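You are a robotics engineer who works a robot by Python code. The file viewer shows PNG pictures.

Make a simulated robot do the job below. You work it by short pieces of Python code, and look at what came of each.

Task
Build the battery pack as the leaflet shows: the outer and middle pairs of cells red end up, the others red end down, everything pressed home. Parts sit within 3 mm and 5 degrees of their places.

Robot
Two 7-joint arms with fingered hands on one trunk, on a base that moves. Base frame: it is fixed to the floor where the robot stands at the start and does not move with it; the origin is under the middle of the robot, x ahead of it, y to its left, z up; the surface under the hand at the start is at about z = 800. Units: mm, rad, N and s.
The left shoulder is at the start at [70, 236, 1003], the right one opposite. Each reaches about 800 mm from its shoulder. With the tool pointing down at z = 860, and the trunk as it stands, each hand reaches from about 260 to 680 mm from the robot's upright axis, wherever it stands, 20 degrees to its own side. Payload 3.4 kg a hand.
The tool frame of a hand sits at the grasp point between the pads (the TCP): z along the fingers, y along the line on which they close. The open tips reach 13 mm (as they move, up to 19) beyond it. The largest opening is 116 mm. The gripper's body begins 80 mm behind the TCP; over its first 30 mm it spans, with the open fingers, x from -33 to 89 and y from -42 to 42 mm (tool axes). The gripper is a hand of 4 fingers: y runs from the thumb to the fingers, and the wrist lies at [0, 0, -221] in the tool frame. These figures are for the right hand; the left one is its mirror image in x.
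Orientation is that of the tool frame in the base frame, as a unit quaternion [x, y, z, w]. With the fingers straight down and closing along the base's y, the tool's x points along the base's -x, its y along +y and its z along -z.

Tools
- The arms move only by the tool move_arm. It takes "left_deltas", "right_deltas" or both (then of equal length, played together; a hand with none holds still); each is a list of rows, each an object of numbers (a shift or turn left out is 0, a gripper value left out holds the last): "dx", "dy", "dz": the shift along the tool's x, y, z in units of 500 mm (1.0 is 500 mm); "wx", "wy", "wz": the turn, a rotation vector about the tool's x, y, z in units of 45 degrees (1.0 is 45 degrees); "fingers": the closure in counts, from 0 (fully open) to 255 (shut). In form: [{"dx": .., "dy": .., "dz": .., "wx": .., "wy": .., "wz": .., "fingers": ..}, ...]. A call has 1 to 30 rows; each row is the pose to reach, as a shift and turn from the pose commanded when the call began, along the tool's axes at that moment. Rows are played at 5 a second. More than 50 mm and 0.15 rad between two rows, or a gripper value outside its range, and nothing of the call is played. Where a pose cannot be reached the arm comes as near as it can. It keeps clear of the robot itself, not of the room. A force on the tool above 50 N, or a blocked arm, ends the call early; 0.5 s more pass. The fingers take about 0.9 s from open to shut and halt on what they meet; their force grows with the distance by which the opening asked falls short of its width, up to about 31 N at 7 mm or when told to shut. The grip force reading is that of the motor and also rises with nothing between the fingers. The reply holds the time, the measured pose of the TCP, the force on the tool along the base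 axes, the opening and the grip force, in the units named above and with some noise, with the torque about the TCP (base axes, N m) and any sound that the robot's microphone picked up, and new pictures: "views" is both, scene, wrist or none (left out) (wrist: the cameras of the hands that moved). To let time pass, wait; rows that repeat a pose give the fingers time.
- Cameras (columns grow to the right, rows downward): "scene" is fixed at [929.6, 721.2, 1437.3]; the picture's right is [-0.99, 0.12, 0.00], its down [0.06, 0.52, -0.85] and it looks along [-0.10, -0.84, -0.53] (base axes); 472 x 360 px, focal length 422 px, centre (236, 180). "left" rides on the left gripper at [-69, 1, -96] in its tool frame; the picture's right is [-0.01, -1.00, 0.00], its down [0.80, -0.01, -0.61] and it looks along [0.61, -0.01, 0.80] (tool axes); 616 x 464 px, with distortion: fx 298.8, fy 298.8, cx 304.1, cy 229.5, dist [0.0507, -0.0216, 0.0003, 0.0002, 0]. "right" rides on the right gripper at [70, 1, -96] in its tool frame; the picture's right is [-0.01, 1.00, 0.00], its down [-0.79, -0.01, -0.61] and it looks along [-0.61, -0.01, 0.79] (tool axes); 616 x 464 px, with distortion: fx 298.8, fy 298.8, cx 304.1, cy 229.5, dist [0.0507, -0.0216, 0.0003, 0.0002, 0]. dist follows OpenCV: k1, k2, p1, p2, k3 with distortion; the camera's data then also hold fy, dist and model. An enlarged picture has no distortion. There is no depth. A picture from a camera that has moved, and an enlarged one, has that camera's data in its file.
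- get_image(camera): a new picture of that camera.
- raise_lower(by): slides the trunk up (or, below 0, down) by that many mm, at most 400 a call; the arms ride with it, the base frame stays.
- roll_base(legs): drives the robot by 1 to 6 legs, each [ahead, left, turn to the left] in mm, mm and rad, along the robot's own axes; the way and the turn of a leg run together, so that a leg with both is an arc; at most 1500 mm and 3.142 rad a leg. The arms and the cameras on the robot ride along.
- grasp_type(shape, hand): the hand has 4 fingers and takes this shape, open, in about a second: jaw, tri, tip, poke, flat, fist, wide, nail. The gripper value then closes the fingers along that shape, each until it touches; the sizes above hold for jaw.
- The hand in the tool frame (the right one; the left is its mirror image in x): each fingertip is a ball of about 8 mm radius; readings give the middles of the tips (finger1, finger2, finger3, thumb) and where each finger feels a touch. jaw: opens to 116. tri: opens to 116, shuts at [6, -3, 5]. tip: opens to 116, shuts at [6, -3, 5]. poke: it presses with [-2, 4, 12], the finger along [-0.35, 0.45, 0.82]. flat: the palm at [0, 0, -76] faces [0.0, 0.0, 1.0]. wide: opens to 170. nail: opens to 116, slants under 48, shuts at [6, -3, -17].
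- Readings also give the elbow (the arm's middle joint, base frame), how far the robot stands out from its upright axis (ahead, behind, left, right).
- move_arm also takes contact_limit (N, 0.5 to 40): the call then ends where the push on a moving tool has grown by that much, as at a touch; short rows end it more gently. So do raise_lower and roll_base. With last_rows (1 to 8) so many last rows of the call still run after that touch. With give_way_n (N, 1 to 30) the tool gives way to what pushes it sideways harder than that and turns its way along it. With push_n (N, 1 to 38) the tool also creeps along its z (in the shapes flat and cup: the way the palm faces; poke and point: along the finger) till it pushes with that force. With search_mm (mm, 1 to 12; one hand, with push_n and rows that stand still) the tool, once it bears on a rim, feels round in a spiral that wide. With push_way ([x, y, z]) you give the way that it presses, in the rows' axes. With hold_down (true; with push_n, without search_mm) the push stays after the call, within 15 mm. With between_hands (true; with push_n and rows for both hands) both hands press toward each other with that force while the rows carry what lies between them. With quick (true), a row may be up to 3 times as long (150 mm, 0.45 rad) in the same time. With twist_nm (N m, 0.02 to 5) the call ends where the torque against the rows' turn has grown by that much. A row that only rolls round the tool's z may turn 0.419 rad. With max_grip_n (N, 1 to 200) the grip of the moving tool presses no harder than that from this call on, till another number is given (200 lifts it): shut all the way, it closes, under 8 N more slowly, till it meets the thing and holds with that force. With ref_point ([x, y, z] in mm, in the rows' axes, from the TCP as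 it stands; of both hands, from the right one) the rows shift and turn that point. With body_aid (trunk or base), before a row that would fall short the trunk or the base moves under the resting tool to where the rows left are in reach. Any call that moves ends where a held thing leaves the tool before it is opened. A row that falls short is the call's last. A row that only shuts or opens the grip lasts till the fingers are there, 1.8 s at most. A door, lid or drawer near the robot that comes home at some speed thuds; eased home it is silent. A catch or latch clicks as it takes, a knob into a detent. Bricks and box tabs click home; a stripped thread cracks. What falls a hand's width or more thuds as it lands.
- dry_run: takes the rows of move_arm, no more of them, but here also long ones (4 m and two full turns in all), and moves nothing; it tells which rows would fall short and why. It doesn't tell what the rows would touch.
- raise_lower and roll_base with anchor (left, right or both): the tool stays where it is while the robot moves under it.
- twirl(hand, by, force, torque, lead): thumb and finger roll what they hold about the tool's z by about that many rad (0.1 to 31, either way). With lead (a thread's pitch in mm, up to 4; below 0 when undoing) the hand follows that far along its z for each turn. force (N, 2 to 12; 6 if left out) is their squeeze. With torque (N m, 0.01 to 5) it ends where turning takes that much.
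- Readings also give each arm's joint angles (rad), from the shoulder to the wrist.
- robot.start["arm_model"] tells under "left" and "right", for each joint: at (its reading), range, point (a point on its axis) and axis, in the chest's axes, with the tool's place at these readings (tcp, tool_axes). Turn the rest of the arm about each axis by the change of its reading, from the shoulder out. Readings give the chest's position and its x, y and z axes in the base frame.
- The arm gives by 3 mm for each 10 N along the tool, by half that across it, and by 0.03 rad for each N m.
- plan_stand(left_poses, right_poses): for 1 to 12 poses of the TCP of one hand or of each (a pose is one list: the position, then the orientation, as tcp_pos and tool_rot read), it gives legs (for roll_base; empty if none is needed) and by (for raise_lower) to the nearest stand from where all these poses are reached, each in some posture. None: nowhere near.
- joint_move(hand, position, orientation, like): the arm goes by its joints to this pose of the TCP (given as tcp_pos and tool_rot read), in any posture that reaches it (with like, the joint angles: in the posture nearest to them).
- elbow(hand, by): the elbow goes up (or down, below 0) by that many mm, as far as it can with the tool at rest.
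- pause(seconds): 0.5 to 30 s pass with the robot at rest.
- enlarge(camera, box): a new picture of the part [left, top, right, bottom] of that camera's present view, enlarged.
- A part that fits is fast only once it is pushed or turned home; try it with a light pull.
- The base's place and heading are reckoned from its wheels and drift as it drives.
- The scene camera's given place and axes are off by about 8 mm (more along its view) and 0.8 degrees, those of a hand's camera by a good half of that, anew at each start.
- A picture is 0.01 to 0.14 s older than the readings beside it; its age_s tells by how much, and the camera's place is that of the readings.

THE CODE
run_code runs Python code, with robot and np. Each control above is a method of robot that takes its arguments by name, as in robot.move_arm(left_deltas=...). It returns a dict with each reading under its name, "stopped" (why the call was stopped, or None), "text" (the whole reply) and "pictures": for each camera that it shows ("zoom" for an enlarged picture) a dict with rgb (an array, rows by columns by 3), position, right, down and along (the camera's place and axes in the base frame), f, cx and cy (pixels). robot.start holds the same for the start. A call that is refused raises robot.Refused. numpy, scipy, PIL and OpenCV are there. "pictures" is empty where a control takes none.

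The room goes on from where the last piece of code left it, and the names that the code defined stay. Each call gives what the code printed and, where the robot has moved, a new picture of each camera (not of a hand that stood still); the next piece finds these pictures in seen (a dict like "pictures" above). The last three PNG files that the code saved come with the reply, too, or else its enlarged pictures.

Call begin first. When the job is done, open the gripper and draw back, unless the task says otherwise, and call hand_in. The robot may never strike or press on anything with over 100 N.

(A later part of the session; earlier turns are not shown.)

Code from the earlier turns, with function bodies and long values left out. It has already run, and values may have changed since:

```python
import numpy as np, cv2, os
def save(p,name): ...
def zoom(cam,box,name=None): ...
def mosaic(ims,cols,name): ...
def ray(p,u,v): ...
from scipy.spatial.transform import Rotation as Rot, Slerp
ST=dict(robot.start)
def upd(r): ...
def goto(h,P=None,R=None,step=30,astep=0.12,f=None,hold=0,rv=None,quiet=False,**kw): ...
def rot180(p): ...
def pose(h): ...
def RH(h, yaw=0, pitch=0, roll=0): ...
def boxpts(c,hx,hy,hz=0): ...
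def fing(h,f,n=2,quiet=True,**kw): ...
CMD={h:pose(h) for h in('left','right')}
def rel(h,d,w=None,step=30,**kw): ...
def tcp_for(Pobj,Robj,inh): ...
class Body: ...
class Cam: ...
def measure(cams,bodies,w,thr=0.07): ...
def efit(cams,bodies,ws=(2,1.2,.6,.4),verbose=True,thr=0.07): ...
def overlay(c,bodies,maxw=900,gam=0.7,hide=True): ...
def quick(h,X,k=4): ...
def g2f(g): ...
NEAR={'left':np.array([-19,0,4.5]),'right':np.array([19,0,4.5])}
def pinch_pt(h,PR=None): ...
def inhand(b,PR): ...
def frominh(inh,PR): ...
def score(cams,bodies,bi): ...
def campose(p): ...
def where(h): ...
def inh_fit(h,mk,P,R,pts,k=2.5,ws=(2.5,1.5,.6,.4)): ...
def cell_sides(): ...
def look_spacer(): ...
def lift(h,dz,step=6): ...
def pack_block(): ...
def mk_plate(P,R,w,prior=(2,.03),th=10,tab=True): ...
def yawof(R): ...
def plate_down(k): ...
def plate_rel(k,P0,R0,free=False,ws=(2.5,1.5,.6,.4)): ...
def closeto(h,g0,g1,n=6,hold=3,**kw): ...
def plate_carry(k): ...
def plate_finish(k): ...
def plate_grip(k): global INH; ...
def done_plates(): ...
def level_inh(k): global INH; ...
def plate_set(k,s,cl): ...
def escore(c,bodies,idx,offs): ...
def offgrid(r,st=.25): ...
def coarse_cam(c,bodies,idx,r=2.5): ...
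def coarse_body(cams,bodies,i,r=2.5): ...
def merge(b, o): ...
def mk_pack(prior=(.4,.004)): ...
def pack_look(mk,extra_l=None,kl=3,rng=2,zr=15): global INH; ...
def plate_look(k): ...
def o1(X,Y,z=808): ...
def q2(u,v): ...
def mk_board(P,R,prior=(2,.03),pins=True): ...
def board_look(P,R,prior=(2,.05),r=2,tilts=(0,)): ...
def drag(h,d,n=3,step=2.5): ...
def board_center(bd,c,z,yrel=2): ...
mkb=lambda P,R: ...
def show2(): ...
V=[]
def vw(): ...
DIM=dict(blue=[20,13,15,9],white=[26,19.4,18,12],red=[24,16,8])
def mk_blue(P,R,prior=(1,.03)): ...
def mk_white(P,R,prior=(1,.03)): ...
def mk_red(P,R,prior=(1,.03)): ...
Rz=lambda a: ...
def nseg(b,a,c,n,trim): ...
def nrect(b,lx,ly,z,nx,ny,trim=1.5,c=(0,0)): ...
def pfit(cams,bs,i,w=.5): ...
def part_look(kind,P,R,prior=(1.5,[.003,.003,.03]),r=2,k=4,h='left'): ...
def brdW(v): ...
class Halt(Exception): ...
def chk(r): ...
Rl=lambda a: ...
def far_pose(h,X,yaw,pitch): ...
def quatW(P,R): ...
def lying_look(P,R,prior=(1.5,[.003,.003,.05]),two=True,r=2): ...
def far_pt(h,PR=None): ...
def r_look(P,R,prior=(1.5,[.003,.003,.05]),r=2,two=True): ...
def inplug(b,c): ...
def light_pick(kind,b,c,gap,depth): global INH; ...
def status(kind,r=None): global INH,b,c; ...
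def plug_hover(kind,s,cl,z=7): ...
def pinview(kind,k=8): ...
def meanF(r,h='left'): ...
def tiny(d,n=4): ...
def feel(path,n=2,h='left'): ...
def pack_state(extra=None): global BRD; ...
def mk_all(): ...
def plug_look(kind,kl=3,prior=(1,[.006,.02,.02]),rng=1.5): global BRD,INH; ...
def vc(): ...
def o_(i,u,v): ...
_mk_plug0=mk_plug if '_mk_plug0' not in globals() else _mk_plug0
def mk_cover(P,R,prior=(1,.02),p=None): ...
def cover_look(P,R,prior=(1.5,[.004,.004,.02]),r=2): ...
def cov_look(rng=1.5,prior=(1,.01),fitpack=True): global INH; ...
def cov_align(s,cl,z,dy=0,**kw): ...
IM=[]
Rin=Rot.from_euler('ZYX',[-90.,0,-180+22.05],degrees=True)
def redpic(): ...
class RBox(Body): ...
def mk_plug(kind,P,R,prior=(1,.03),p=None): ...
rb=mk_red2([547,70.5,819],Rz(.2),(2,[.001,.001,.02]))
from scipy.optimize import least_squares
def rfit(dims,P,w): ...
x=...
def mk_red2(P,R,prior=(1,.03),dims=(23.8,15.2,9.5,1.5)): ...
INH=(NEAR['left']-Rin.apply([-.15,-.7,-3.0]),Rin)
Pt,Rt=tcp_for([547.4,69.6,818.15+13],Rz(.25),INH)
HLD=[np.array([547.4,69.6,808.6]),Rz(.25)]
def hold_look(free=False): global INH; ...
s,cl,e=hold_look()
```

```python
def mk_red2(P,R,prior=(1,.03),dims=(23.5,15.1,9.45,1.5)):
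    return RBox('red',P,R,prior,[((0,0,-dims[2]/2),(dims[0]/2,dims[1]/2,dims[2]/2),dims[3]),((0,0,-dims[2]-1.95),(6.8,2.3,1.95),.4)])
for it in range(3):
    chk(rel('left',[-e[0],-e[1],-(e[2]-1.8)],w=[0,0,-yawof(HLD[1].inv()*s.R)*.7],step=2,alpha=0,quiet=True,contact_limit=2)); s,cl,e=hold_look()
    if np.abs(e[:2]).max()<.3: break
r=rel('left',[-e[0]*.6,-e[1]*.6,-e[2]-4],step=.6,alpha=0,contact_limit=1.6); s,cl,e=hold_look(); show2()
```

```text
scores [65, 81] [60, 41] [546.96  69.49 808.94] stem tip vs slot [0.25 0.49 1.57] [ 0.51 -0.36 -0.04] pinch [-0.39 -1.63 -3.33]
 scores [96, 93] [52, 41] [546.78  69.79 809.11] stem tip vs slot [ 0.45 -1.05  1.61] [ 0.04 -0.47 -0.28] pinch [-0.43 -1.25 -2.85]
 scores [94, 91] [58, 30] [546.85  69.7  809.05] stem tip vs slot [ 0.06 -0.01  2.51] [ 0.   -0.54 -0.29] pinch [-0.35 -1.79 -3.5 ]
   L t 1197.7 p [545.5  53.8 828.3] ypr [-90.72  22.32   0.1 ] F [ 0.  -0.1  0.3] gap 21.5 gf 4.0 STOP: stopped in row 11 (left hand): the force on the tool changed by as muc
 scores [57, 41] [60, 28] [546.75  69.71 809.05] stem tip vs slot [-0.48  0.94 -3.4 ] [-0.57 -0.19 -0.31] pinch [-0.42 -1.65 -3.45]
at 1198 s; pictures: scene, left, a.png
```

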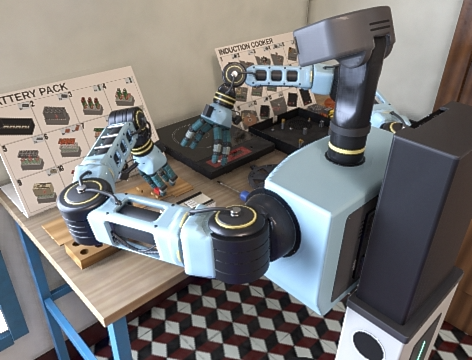

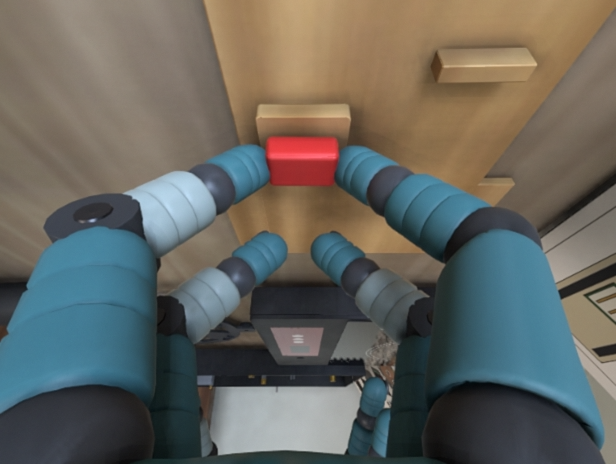

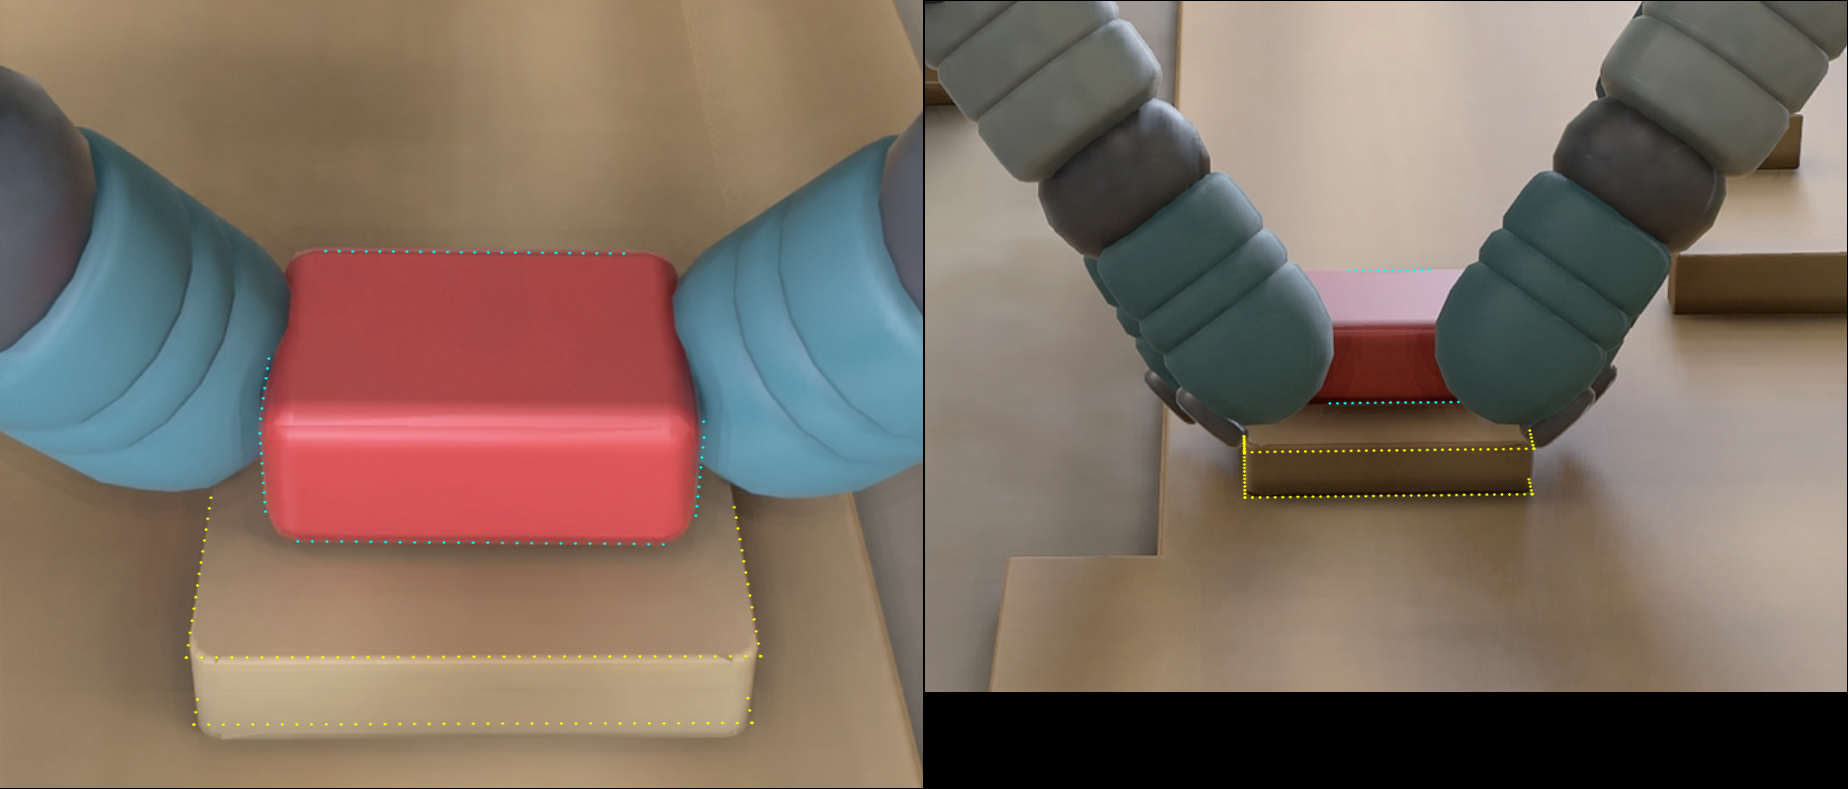

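```python
def red_img():
    q=zoom('left',(250,122,352,199)); return rot180(q['rgb'])
def red_rows(im):
    m=(im[...,0].astype(int)-im[...,1]>70)&(im[...,0].astype(int)-im[...,2]>60); col=m[:,250:366].mean(1)>.5; ys=np.where(col)[0]; rowm=m[int(ys.min()+.8*(ys.max()-ys.min()))]; xs=np.where(rowm)[0]; return ys.min(),ys.max(),xs.min(),xs.max()
i0=red_img(); print('before',red_rows(i0))
fing('left',g2f(30),n=3); print('open',red_rows(red_img()))
rel('left',[.4,.5,1.1],alpha=0,quiet=True,hold=1); print('raised',red_rows(red_img()))
r=fing('left',g2f(19),n=4,quiet=False); print(r.get('left_touch'),r['left_fingertips']); print('shut',red_rows(red_img()))
r=rel('left',[0,0,2],step=.6,alpha=0,contact_limit=2.5); print('lifted',red_rows(red_img()))
r=upd(robot.pause(seconds=5)); i1=red_img(); print('later',red_rows(i1),r.get('left_touch'))
save(np.hstack([i0,i1]),'b.png')
INH=(NEAR['left']-Rin.apply([-.3,-1.,-1.7]),Rin); s,cl,e=hold_look(); show2()
```

```text
before (np.int64(83), np.int64(370), np.int64(86), np.int64(515))
open (np.int64(87), np.int64(376), np.int64(94), np.int64(525))
raised (np.int64(86), np.int64(375), np.int64(101), np.int64(530))
   L t 1200.8 p [546.6  53.5 829.2] ypr [-90.63  22.35   0.2 ] F [ 1.4 -0.6  0.3] gap 19.8 gf 3.9 
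[[-18.2, 12.3, 3.6], None, None, [-19.1, -12.3, 4.6]] [[-19.1, 17.8, 4.4], [19.2, 13.1, 2.6], [18.5, -13.0, 3.0], [-17.3, -18.5, 4.5]]
shut (np.int64(88), np.int64(378), np.int64(107), np.int64(538))
   L t 1201.9 p [546.8  53.5 829. ] ypr [-90.71  22.43   0.07] F [1.5 0.3 0. ] gap 19.7 gf 3.4 
lifted (np.int64(90), np.int64(379), np.int64(111), np.int64(542))
later (np.int64(89), np.int64(379), np.int64(108), np.int64(538)) [[-17.8, 11.8, 4.0], None, None, [-19.0, -11.9, 4.8]]
 scores [63, 48] [68, 15] [546.56  69.78 809.19] stem tip vs slot [-0.61  0.76 -1.64] [-1.15 -0.97 -0.31] pinch [ 0.85 -1.49 -2.7 ]
at 1207 s; pictures: scene, b.png, a.png
```

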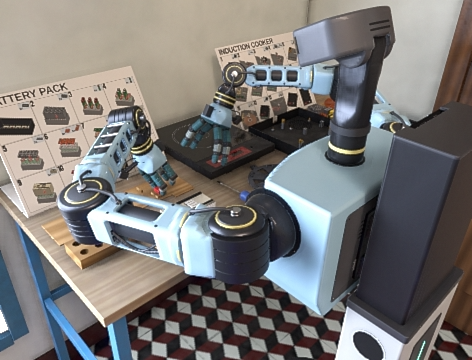

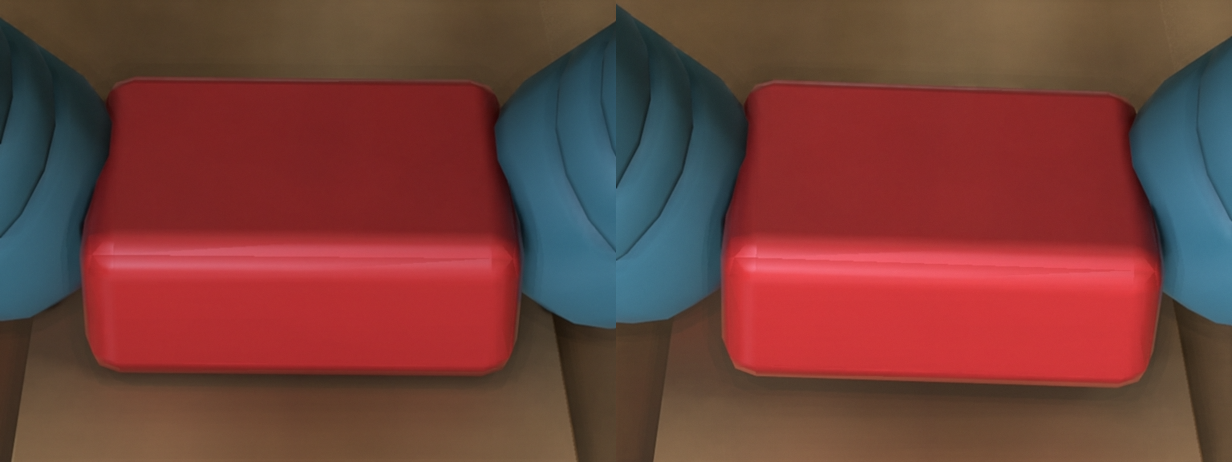

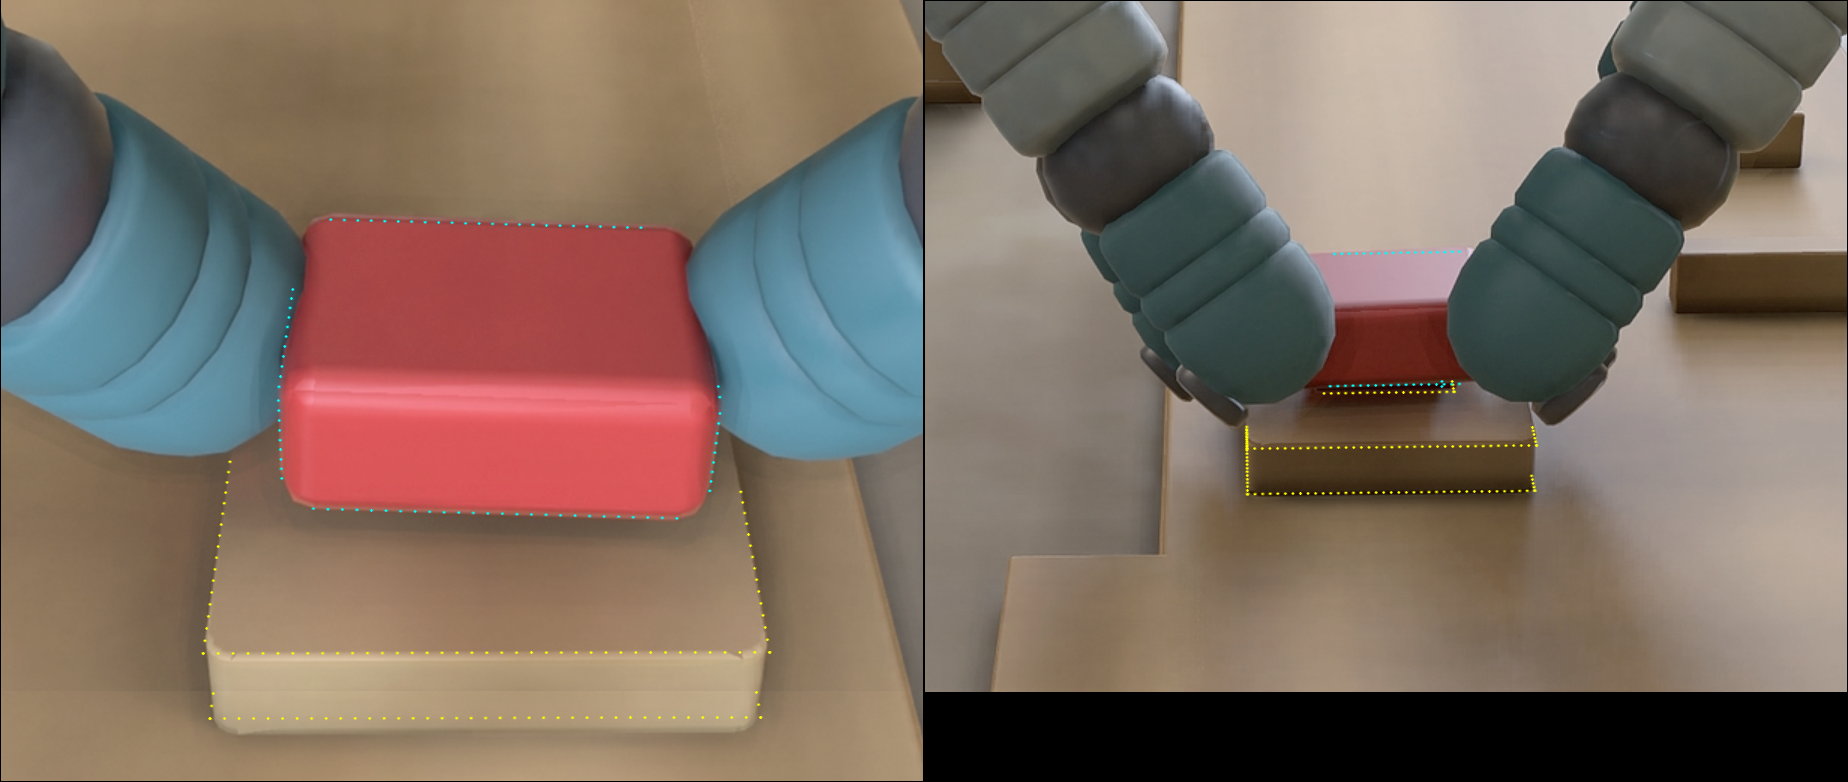

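```python
r=rel('left',[0,0,-2.4],step=.6,alpha=0,contact_limit=1.6,quiet=True)
fing('left',g2f(30),n=3)
def free_look():
    global INH
    out=[]
    for k in range(1):
        s,cl,e=hold_look(); out.append(inplug(s,cl))
    return np.mean(out,0),s,cl,e
for it in range(4):
    v,s,cl,e=free_look(); d=np.array([0.,-.6,-1.7])-v
    if np.abs(d).max()<.4: break
    Pw_,Rw_=s.P.copy(),s.R; rel('left',d,alpha=0,quiet=True,hold=1); INH=(INH[0]-CMD['left'][1].inv().apply(d),INH[1])
print('open',red_rows(red_img()))
r=fing('left',g2f(19),n=4,quiet=False); print(r.get('left_touch'),r['left_fingertips']); print('shut',red_rows(red_img()))
r=rel('left',[0,0,2],step=.6,alpha=0,contact_limit=2.5); print('lifted',red_rows(red_img()))
r=upd(robot.pause(seconds=5)); i1=red_img(); print('later',red_rows(i1),r.get('left_touch'),meanF(r))
s,cl,e=hold_look(); show2()
```

```text
scores [76, 73] [75, 89] [546.48  69.81 809.1 ] stem tip vs slot [-0.46  1.19 -3.4 ] [-1.07 -0.06 -0.34] pinch [ 0.29 -1.93 -2.99]
 scores [78, 72] [90, 88] [546.46  69.93 809.47] stem tip vs slot [-0.45  1.13 -3.44] [-1.08 -0.02 -0.35] pinch [ 0.26 -0.27 -1.19]
 scores [77, 77] [81, 89] [546.43  70.03 809.72] stem tip vs slot [-0.46  1.01 -3.57] [-1.13 -0.2  -0.3 ] pinch [ 0.17 -0.44 -1.42]
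open (np.int64(94), np.int64(380), np.int64(98), np.int64(522))
   L t 1212.1 p [545.7  53.7 828.6] ypr [-90.71  22.43   0.07] F [2.  0.7 0.1] gap 19.7 gf 3.1 
[[-18.8, 11.7, 4.2], None, None, [-17.2, -11.7, 4.3]] [[-19.4, 18.1, 3.9], [18.9, 11.3, 3.2], [19.3, -12.3, 3.5], [-17.4, -17.6, 4.9]]
shut (np.int64(88), np.int64(374), np.int64(106), np.int64(530))
   L t 1213.1 p [546.1  54.8 829.9] ypr [-90.63  22.35   0.2 ] F [ 1.8 -0.4  0.1] gap 19.8 gf 3.8 
lifted (np.int64(91), np.int64(374), np.int64(105), np.int64(528))
later (np.int64(90), np.int64(374), np.int64(104), np.int64(529)) [[-18.9, 11.9, 4.5], None, None, [-18.8, -11.6, 5.3]] [ 1.27  0.04 -0.03]
 scores [65, 52] [58, 13] [546.49  70.35 809.44] stem tip vs slot [-0.6   0.1  -1.91] [-1.21 -0.75 -0.17] pinch [ 0.56 -0.78 -2.2 ]
at 1218 s; pictures: scene, a.png
```

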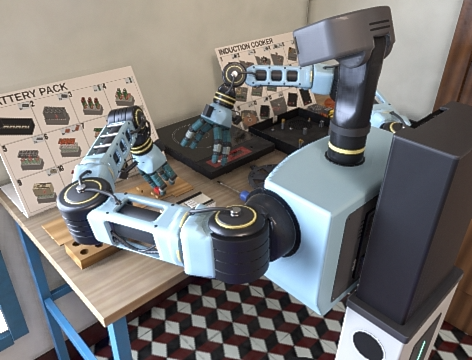

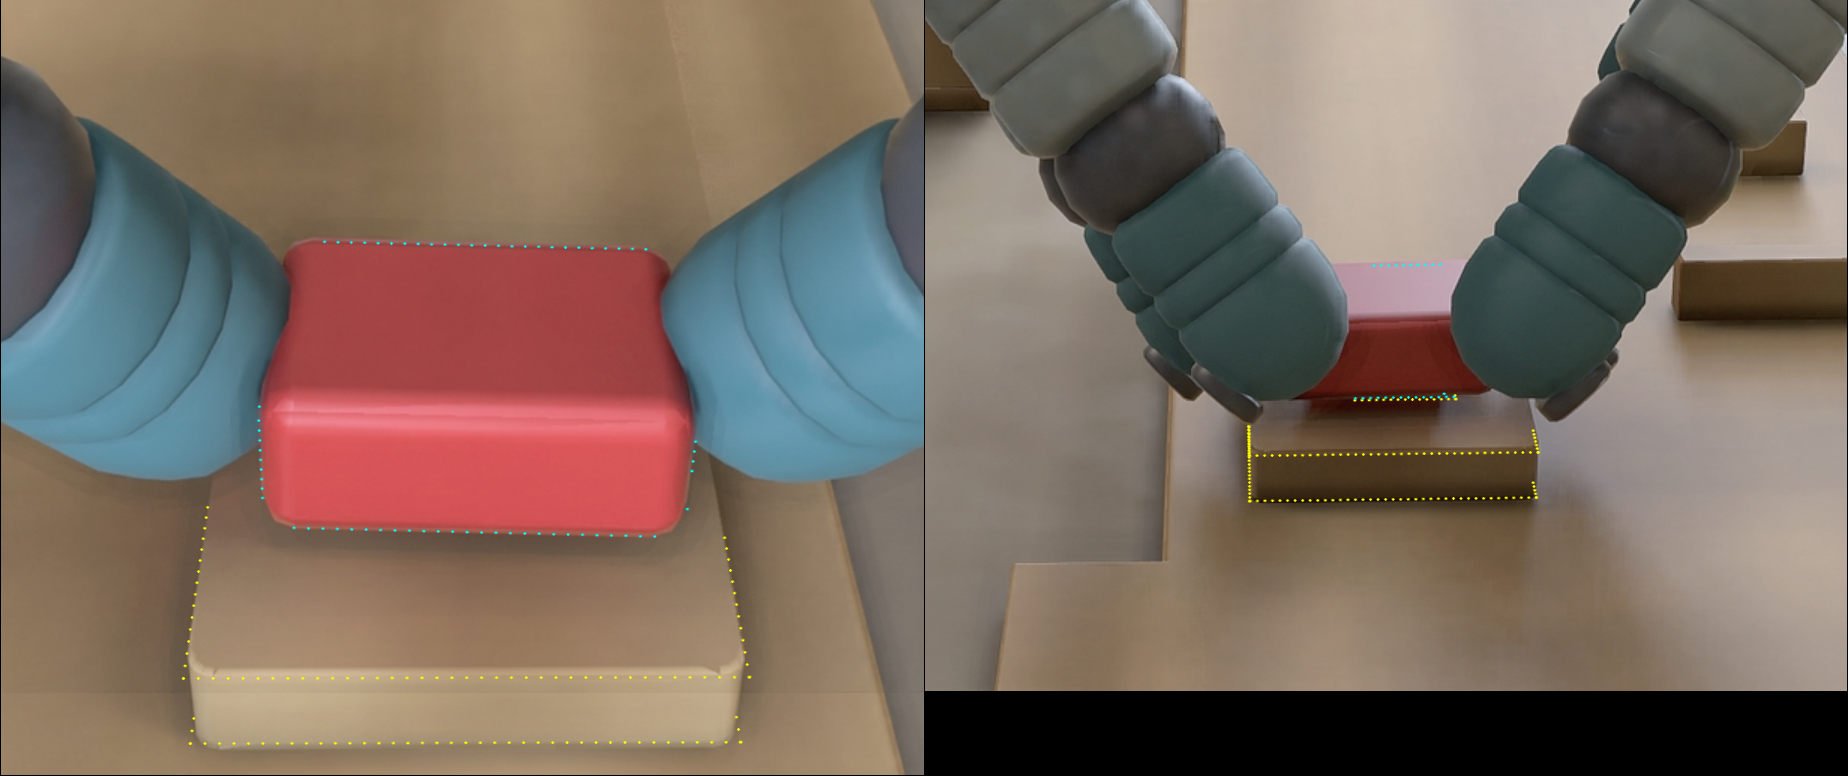

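```python
r=tiny([.7,0,0]); print(red_rows(red_img()))
chk(rel('left',[0,0,8],step=.8,alpha=0,contact_limit=2.5)); print(red_rows(red_img()))
upd(robot.pause(seconds=3)); print(red_rows(red_img()))
chk(rel('left',[-90,0,0],step=8,quiet=True)); chk(rel('left',[0,0,-6],step=2,quiet=True)); print(red_rows(red_img()))
goto('right',[443,-75,860],RH('right',90,40),quiet=True)
r=upd(robot.pause(seconds=5)); print(red_rows(red_img()),r.get('left_touch'),r['left_fingertips'])
save(np.hstack([red_img(),cv2.resize(quick('right',pinch_pt('left')-[0,0,5],8),(616,462))[:red_img().shape[0]]]),'a.png')
```

```text
d [0.7, 0, 0] meanF [ 0.4  -0.01  0.14] None
(np.int64(89), np.int64(374), np.int64(112), np.int64(535))
   L t 1221.9 p [546.3  54.4 839.6] ypr [-90.71  22.43   0.07] F [ 0.4 -0.3  0.6] gap 20.2 gf 2.9 
(np.int64(89), np.int64(375), np.int64(112), np.int64(537))
(np.int64(93), np.int64(378), np.int64(121), np.int64(544))
(np.int64(94), np.int64(377), np.int64(118), np.int64(539))
(np.int64(91), np.int64(377), np.int64(123), np.int64(546)) [[-19.2, 13.3, 3.5], None, None, [-17.6, -11.0, 4.9]] [[-18.8, 19.6, 4.0], [19.3, 15.2, 3.8], [19.5, -17.0, 3.9], [-17.4, -17.6, 4.9]]
at 1236 s; pictures: scene, right, left, a.png
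```

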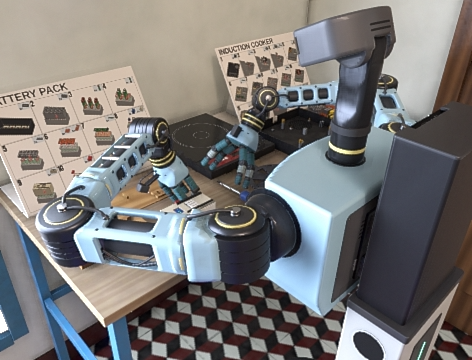

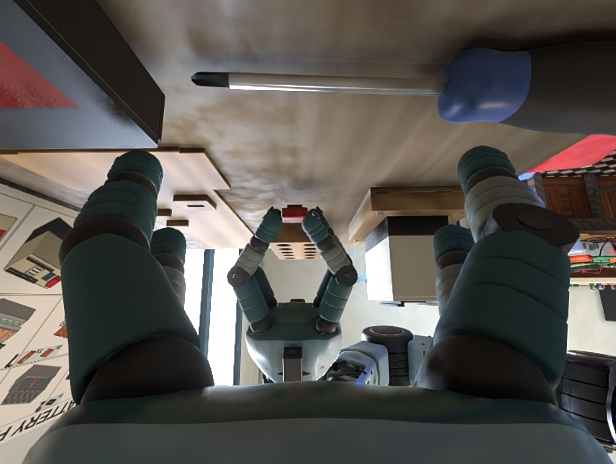

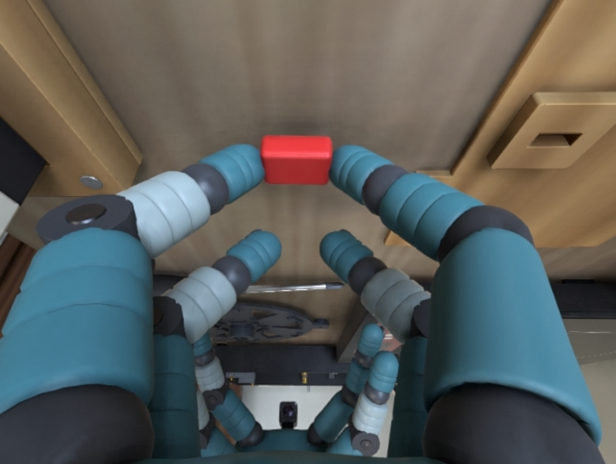

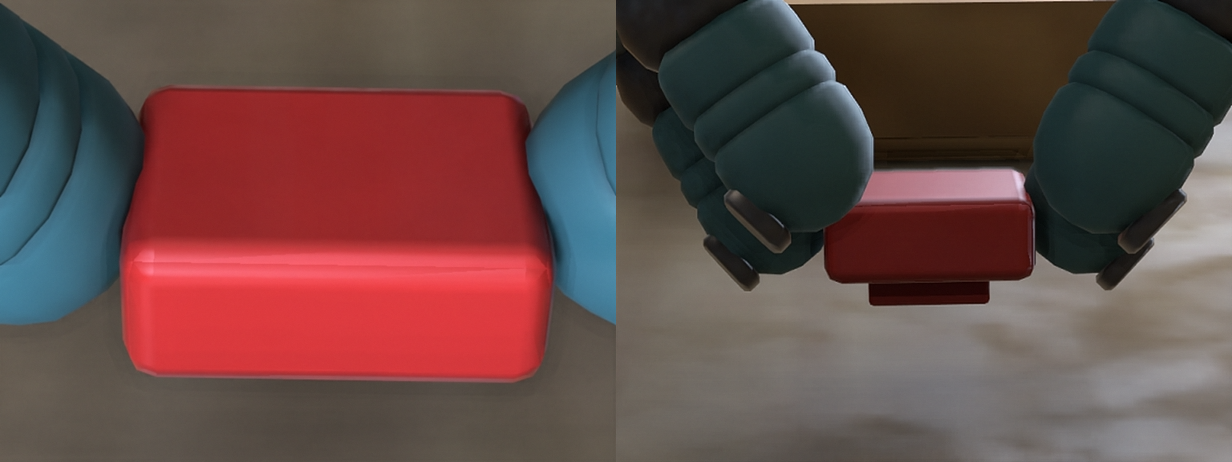

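```python
print(ST['left_finger_force'],ST['left_finger_gap'])
for k in range(2):
    r=upd(robot.pause(seconds=1)); print(red_rows(red_img()),r['left_finger_force'],r['left_finger_gap'])
if ST['left_finger_force']<2:
    chk(rel('left',[0,0,-6],step=2,quiet=True,contact_limit=2))
    r=fing('left',g2f(14),n=3,quiet=False,max_grip_n=4); print(r['left_fingertips'])
    for k in range(3):
        r=upd(robot.pause(seconds=3)); print(red_rows(red_img()),r['left_finger_force'],r['left_finger_gap'],r.get('left_touch'))
save(np.hstack([red_img(),cv2.resize(quick('right',pinch_pt('left')-[0,0,5],8),(616,462))[:red_img().shape[0]]]),'a.png')
```

```text
2.8 19.6
(np.int64(92), np.int64(377), np.int64(119), np.int64(542)) 1.2 18.9
(np.int64(92), np.int64(377), np.int64(120), np.int64(542)) 1.4 19.0
   L t 1239.8 p [454.8  54.5 826.6] ypr [-90.46  22.02  -0.1 ] F [-0.2  0.4 -0.3] gap 16.8 gf 5.0 
[[-19.5, 17.9, 5.4], [19.2, 11.6, 2.6], [19.0, -12.2, 2.9], [-17.4, -17.6, 4.9]]
(np.int64(94), np.int64(378), np.int64(118), np.int64(539)) 3.7 16.8 [[-19.3, 12.0, 5.3], None, None, [-18.0, -12.4, 4.8]]
(np.int64(94), np.int64(377), np.int64(118), np.int64(539)) 4.1 16.8 [[-18.5, 11.7, 5.4], None, None, [-17.9, -11.9, 5.5]]
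(np.int64(94), np.int64(377), np.int64(118), np.int64(538)) 4.3 16.8 [[-18.4, 11.2, 5.3], None, None, [-17.3, -11.5, 5.8]]
at 1249 s; pictures: scene, left, a.png
```

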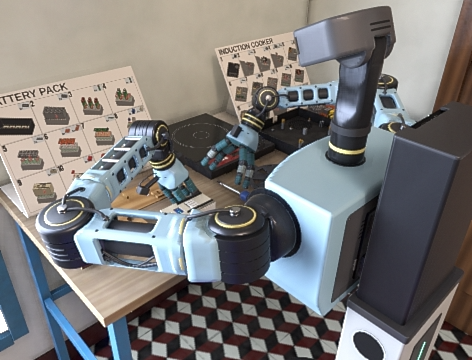

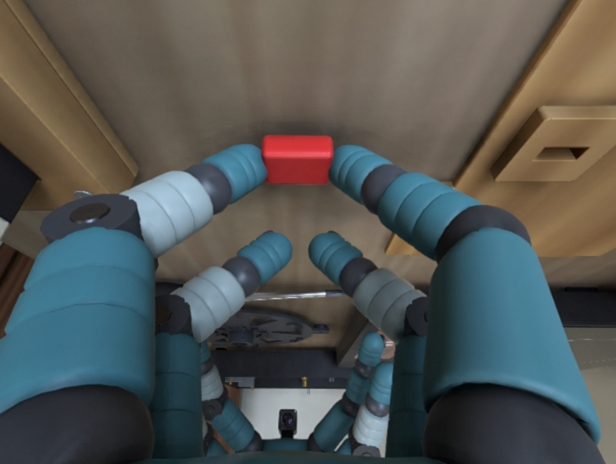

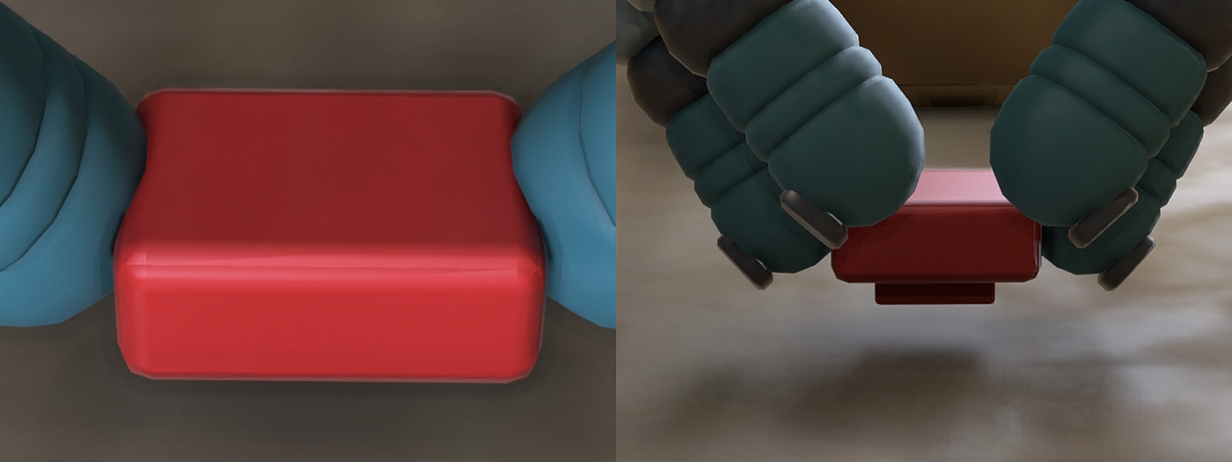

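```python
Rin2=Rot.from_euler('ZYX',[-90.6,.3,-180+22.2],degrees=True); INH=(NEAR['left']-Rin2.apply([.9,-.7,-1.9]),Rin2); print(frominh(INH,pose('left'))[1].as_euler('ZYX',degrees=True))
COV=[np.array([343.0,127.3,895.9]),Rz(.1)]
def covW(v): return COV[0]+COV[1].apply(v)
chk(rel('left',[0,0,10],step=4,quiet=True)); chk(rel('left',[0,70,20],step=8,quiet=True))
Pt,Rt=tcp_for(covW([0,45.4,13.4+14]),Rz(.1),INH); print(Pt)
chk(rel('left',[0,0,Pt[2]-CMD['left'][0][2]],step=8,quiet=True)); print(red_rows(red_img()))
chk(goto('left',Pt,Rt,step=8,quiet=True)); chk(rel('left',[0,0,-6],step=2,quiet=True,contact_limit=2)); print(red_rows(red_img()))
goto('right',[400,-70,915],RH('right',90,32),quiet=True); goto('right',[343,-15,905],RH('right',90,30),quiet=True)
def red_look(rng=1.5):
    global INH
    P,R=frominh(INH,pose('left'))
    pts=np.r_[boxpts(covW([0,30,0]),29,27,3),boxpts(P-[0,0,7],14,9,8)]
    cl=Cam('left',[np.r_[pts,covW([[29,57,-20],[-29,57,-20]])]],3.5); cr=Cam('right',[np.r_[pts,boxpts(covW([0,-50,0]),29,7,6)]],6)
    cv=mk_cover(*COV,prior=(.3,.002)); cv.box(26,20,0,2.6,c=(-.4,-10.4),edges=False); P,R=frominh(INH,(cl.P0,cl.R0)); s=mk_red2(P,R,(1,[.004,.02,.02])); bs=[cv,s]
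    for c in(cl,cr): coarse_cam(c,bs,[0])
    s0=Body('o',P,R,prior=(.01,.0001)); s0.occ=[(t,c,h+1.) for t,c,h in s.occ]
    efit([cl,cr],[cv,s0],ws=(.8,.6,.4),verbose=False)
    s.P,s.R=frominh(INH,cl.tcp()); coarse_body([cl,cr],bs,1,rng); efit([cl,cr],bs,ws=(.8,.6,.4),verbose=False); INH=inhand(s,cl.tcp()); COV[:]=[cv.P.copy(),cv.R]
    e=cv.R.inv().apply(s.W([0,0,-13.35])-cv.W([0,45.41,0])); print(' scores',score([cl,cr],bs,0),score([cl,cr],bs,1),cv.P,cv.R.as_euler('ZYX',degrees=True),'\n stem tip vs slot',e,(cv.R.inv()*s.R).as_euler('ZYX',degrees=True),'pinch',inplug(s,cl))
    IM[:]=[overlay(cl,bs,1000),overlay(cr,bs,1000)]; return s,cl,e
s,cl,e=red_look(); show2()
```

```text
[0.17 0.04 0.18]
[343.67 156.11 932.75]
(np.int64(94), np.int64(380), np.int64(116), np.int64(540))
(np.int64(93), np.int64(379), np.int64(116), np.int64(539))
 scores [116, 419] [38, 44] [343.14 127.05 895.82] [0.04 0.02 0.07] 
 stem tip vs slot [-0.29 -0.08  6.61] [-0.58  0.26  0.1 ] pinch [ 1.07  0.08 -0.96]
at 1262 s; pictures: scene, right, left, a.png
```

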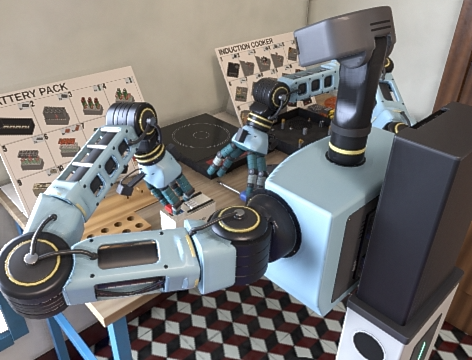

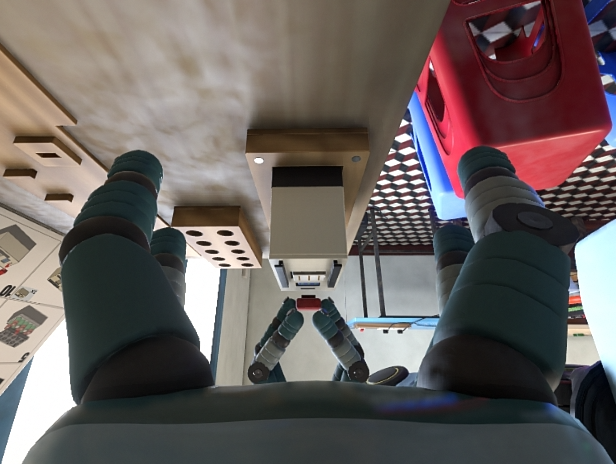

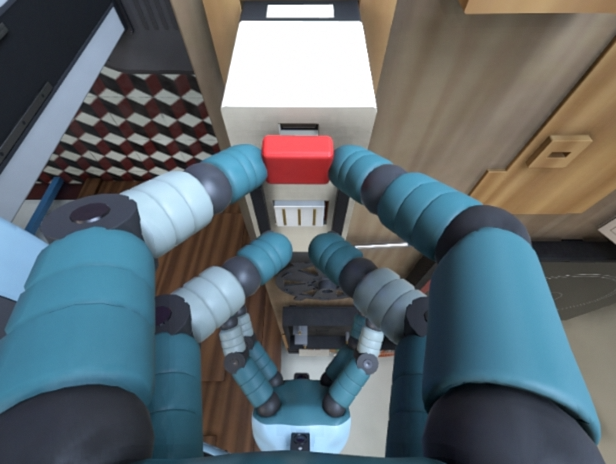

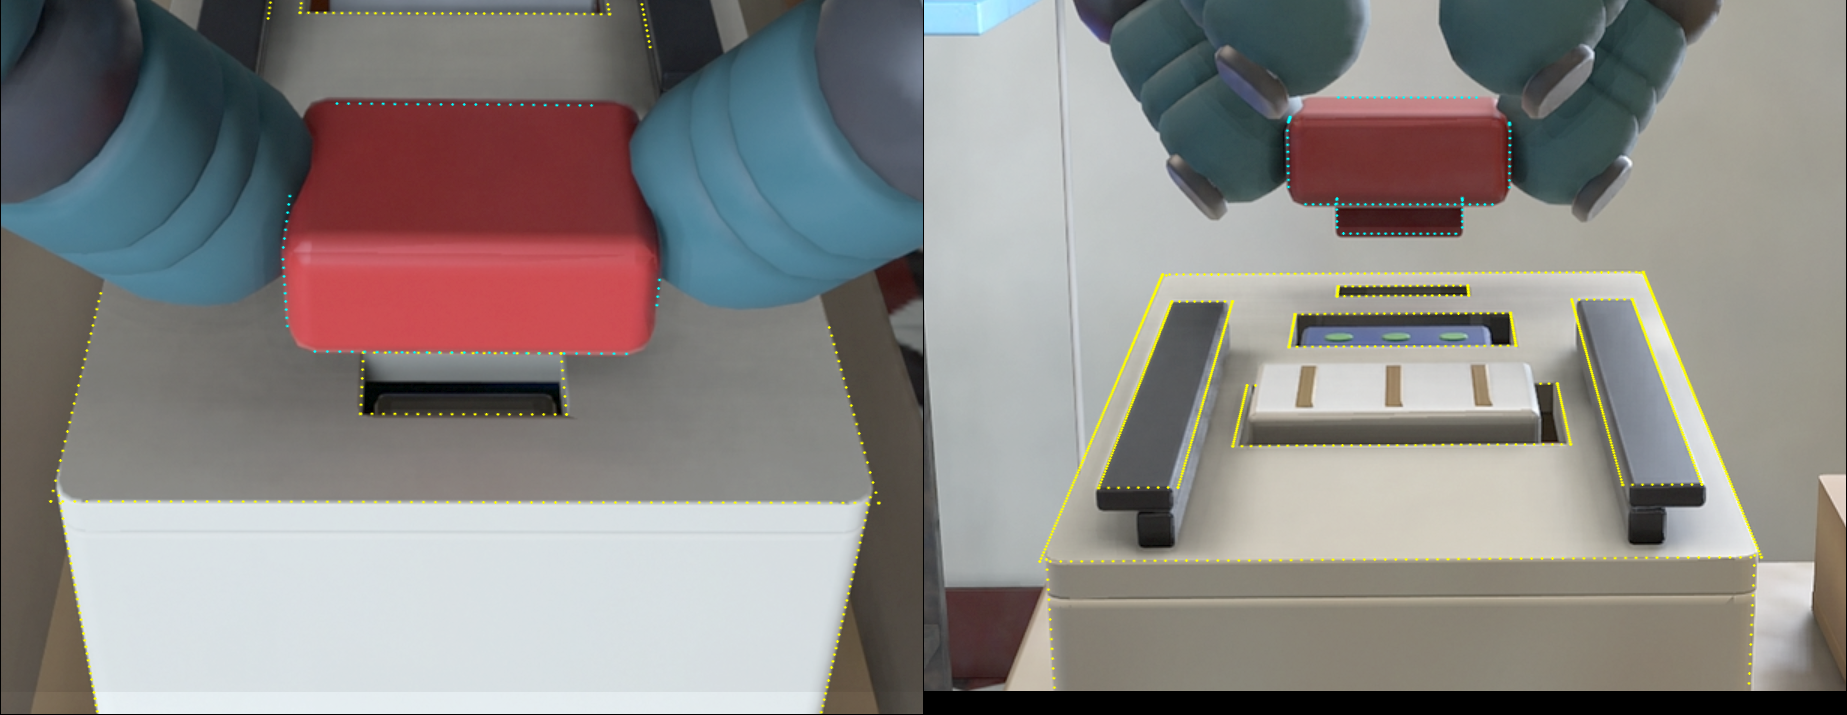

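```python
for it in range(4):
    chk(rel('left',[-e[0],-e[1],-(e[2]-1.6)],w=[0,0,-yawof(COV[1].inv()*s.R)*.5],step=2,alpha=0,quiet=True,contact_limit=2)); s,cl,e=red_look()
    if np.abs(e[:2]).max()<.25: break
r=rel('left',[-e[0]*.6,-e[1]*.6,-e[2]-3.5],step=.5,alpha=0,contact_limit=1.6); print(r.get('left_touch')); s,cl,e=red_look(); show2()
```

```text
scores [126, 456] [36, 63] [343.46 126.69 895.41] [ 0.01 -0.01  0.04] 
 stem tip vs slot [-0.34 -0.26  1.64] [-0.95  0.35  0.06] pinch [ 1.01  0.61 -0.75]
 scores [125, 438] [35, 66] [343.58 126.74 895.4 ] [0.01 0.03 0.05] 
 stem tip vs slot [0.35 0.22 1.21] [-0.44  0.34  0.12] pinch [ 1.04  0.49 -0.88]
 scores [130, 443] [39, 59] [343.51 126.79 895.64] [0.01 0.03 0.04] 
 stem tip vs slot [-0.67  0.11  1.39] [0.19 0.51 0.1 ] pinch [ 1.01  0.3  -0.62]
 scores [125, 448] [39, 59] [343.46 126.81 895.74] [0.02 0.05 0.06] 
 stem tip vs slot [-0.44 -0.24  1.85] [0.19 0.56 0.09] pinch [ 1.02  0.32 -0.57]
   L t 1266.5 p [343.8 155.9 919.8] ypr [-89.47  22.1   -0.07] F [-0.3 -0.3  0.2] gap 16.9 gf 4.0 STOP: stopped in row 9 (left hand): the force on the tool changed by as much
[[-18.8, 12.4, 4.9], None, None, [-17.9, -10.9, 5.1]]
 scores [114, 431] [38, 47] [343.41 126.79 895.65] [-0.02  0.05  0.05] 
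 stem tip vs slot [ 0.29 -0.4  -0.9 ] [0.43 0.39 0.14] pinch [ 1.4   0.32 -0.54]
at 1267 s; pictures: scene, left, a.png
```

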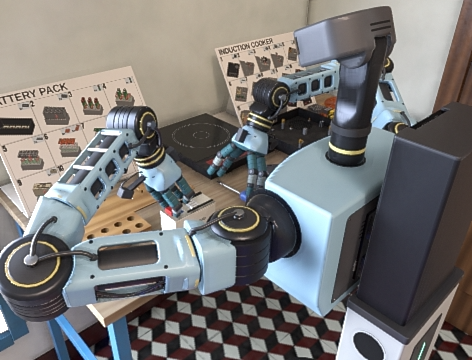

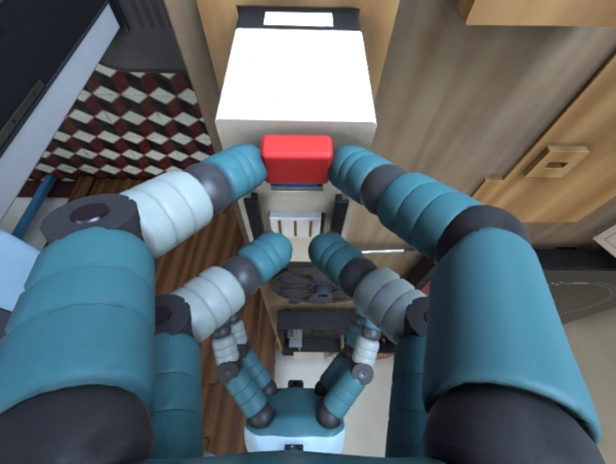

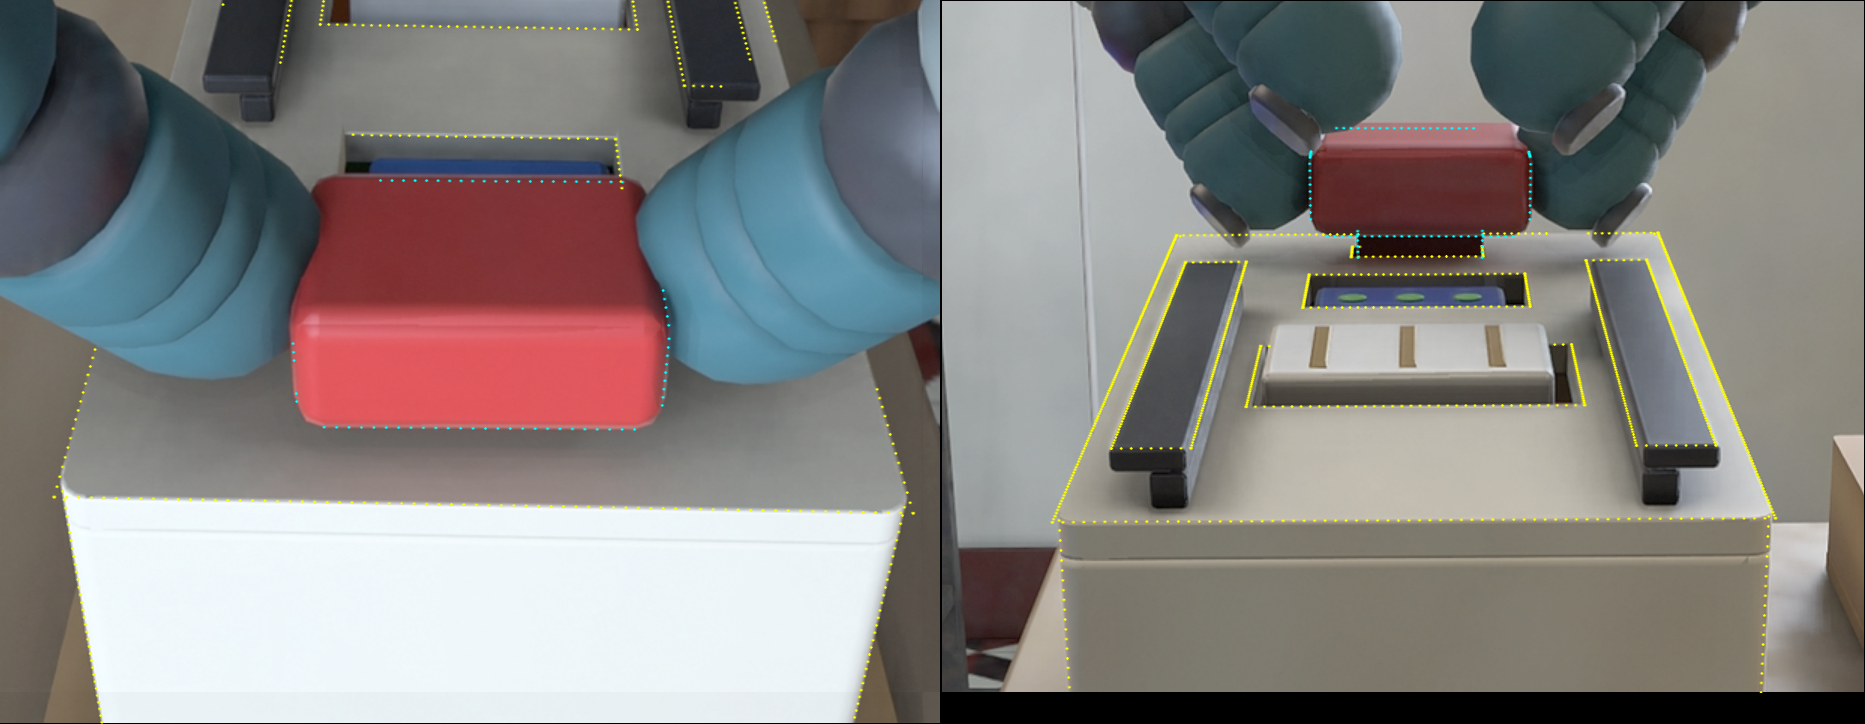

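```python
r=feel([(-.05,.05),(-.1,.1),(-.15,.15),(-.2,.2),(-.2,.2),(-.2,.2)],n=2.2)
s,cl,e=red_look(); show2()
```

```text
L t 1267.9 p [345.4 155.8 918.8] ypr [-89.47  22.1   -0.07] F [ 0.7 -0.1  1.5] gap 16.9 gf 4.0 
  dz -1.0 [[-19.0, 12.5, 4.3], None, None, [-20.1, -14.5, 8.0]]
 scores [110, 442] [39, 52] [343.39 126.5  895.56] [ 0.02 -0.02  0.01] 
 stem tip vs slot [ 0.19  0.16 -0.94] [ 0.12 -0.12  0.32] pinch [ 1.18  0.19 -0.88]
at 1268 s; pictures: scene, a.png
```

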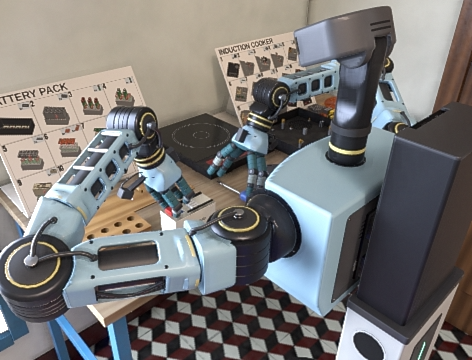

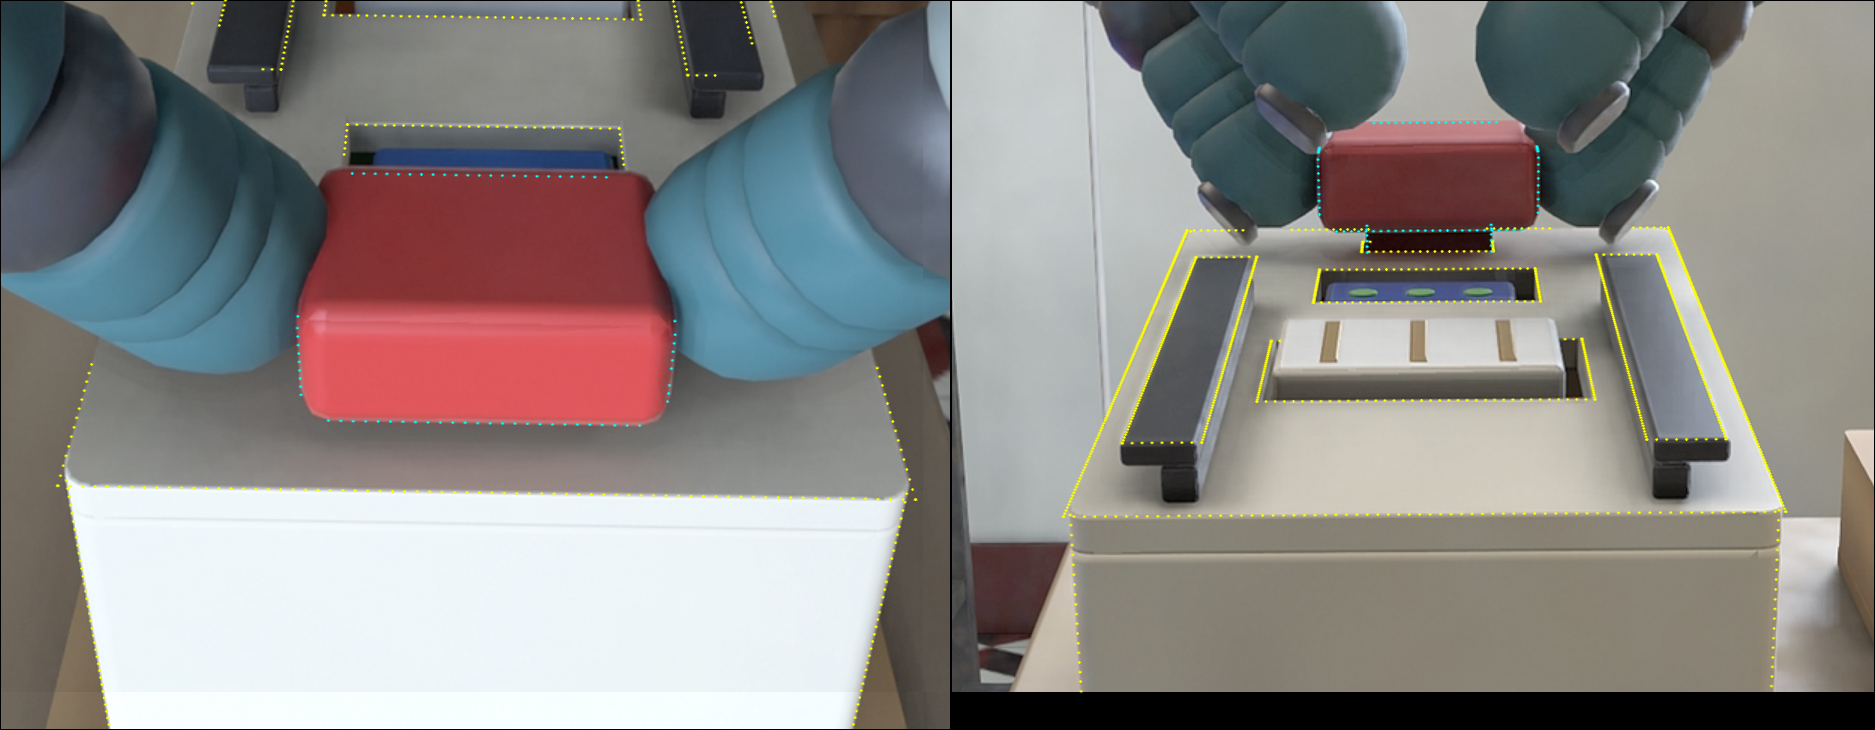

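```python
closeto('left',16,31,n=5,hold=3)
INH=(INH[0]+CMD['left'][1].inv().apply([0,0,-2.5]),INH[1])
s,cl,e=red_look(rng=3); show2()
```

```text
L t 1270.5 p [343.2 154.9 918.7] ypr [-89.44  22.17  -0.22] F [-3.4  0.9  0.7] gap 29.4 gf 0.1 
 scores [124, 411] [59, 79] [343.54 126.56 895.52] [0.02 0.08 0.04] 
 stem tip vs slot [-0.18  0.19 -3.65] [-0.08  0.11  0.22] pinch [-0.05  0.19  0.94]
at 1271 s; pictures: scene, left, a.png
```

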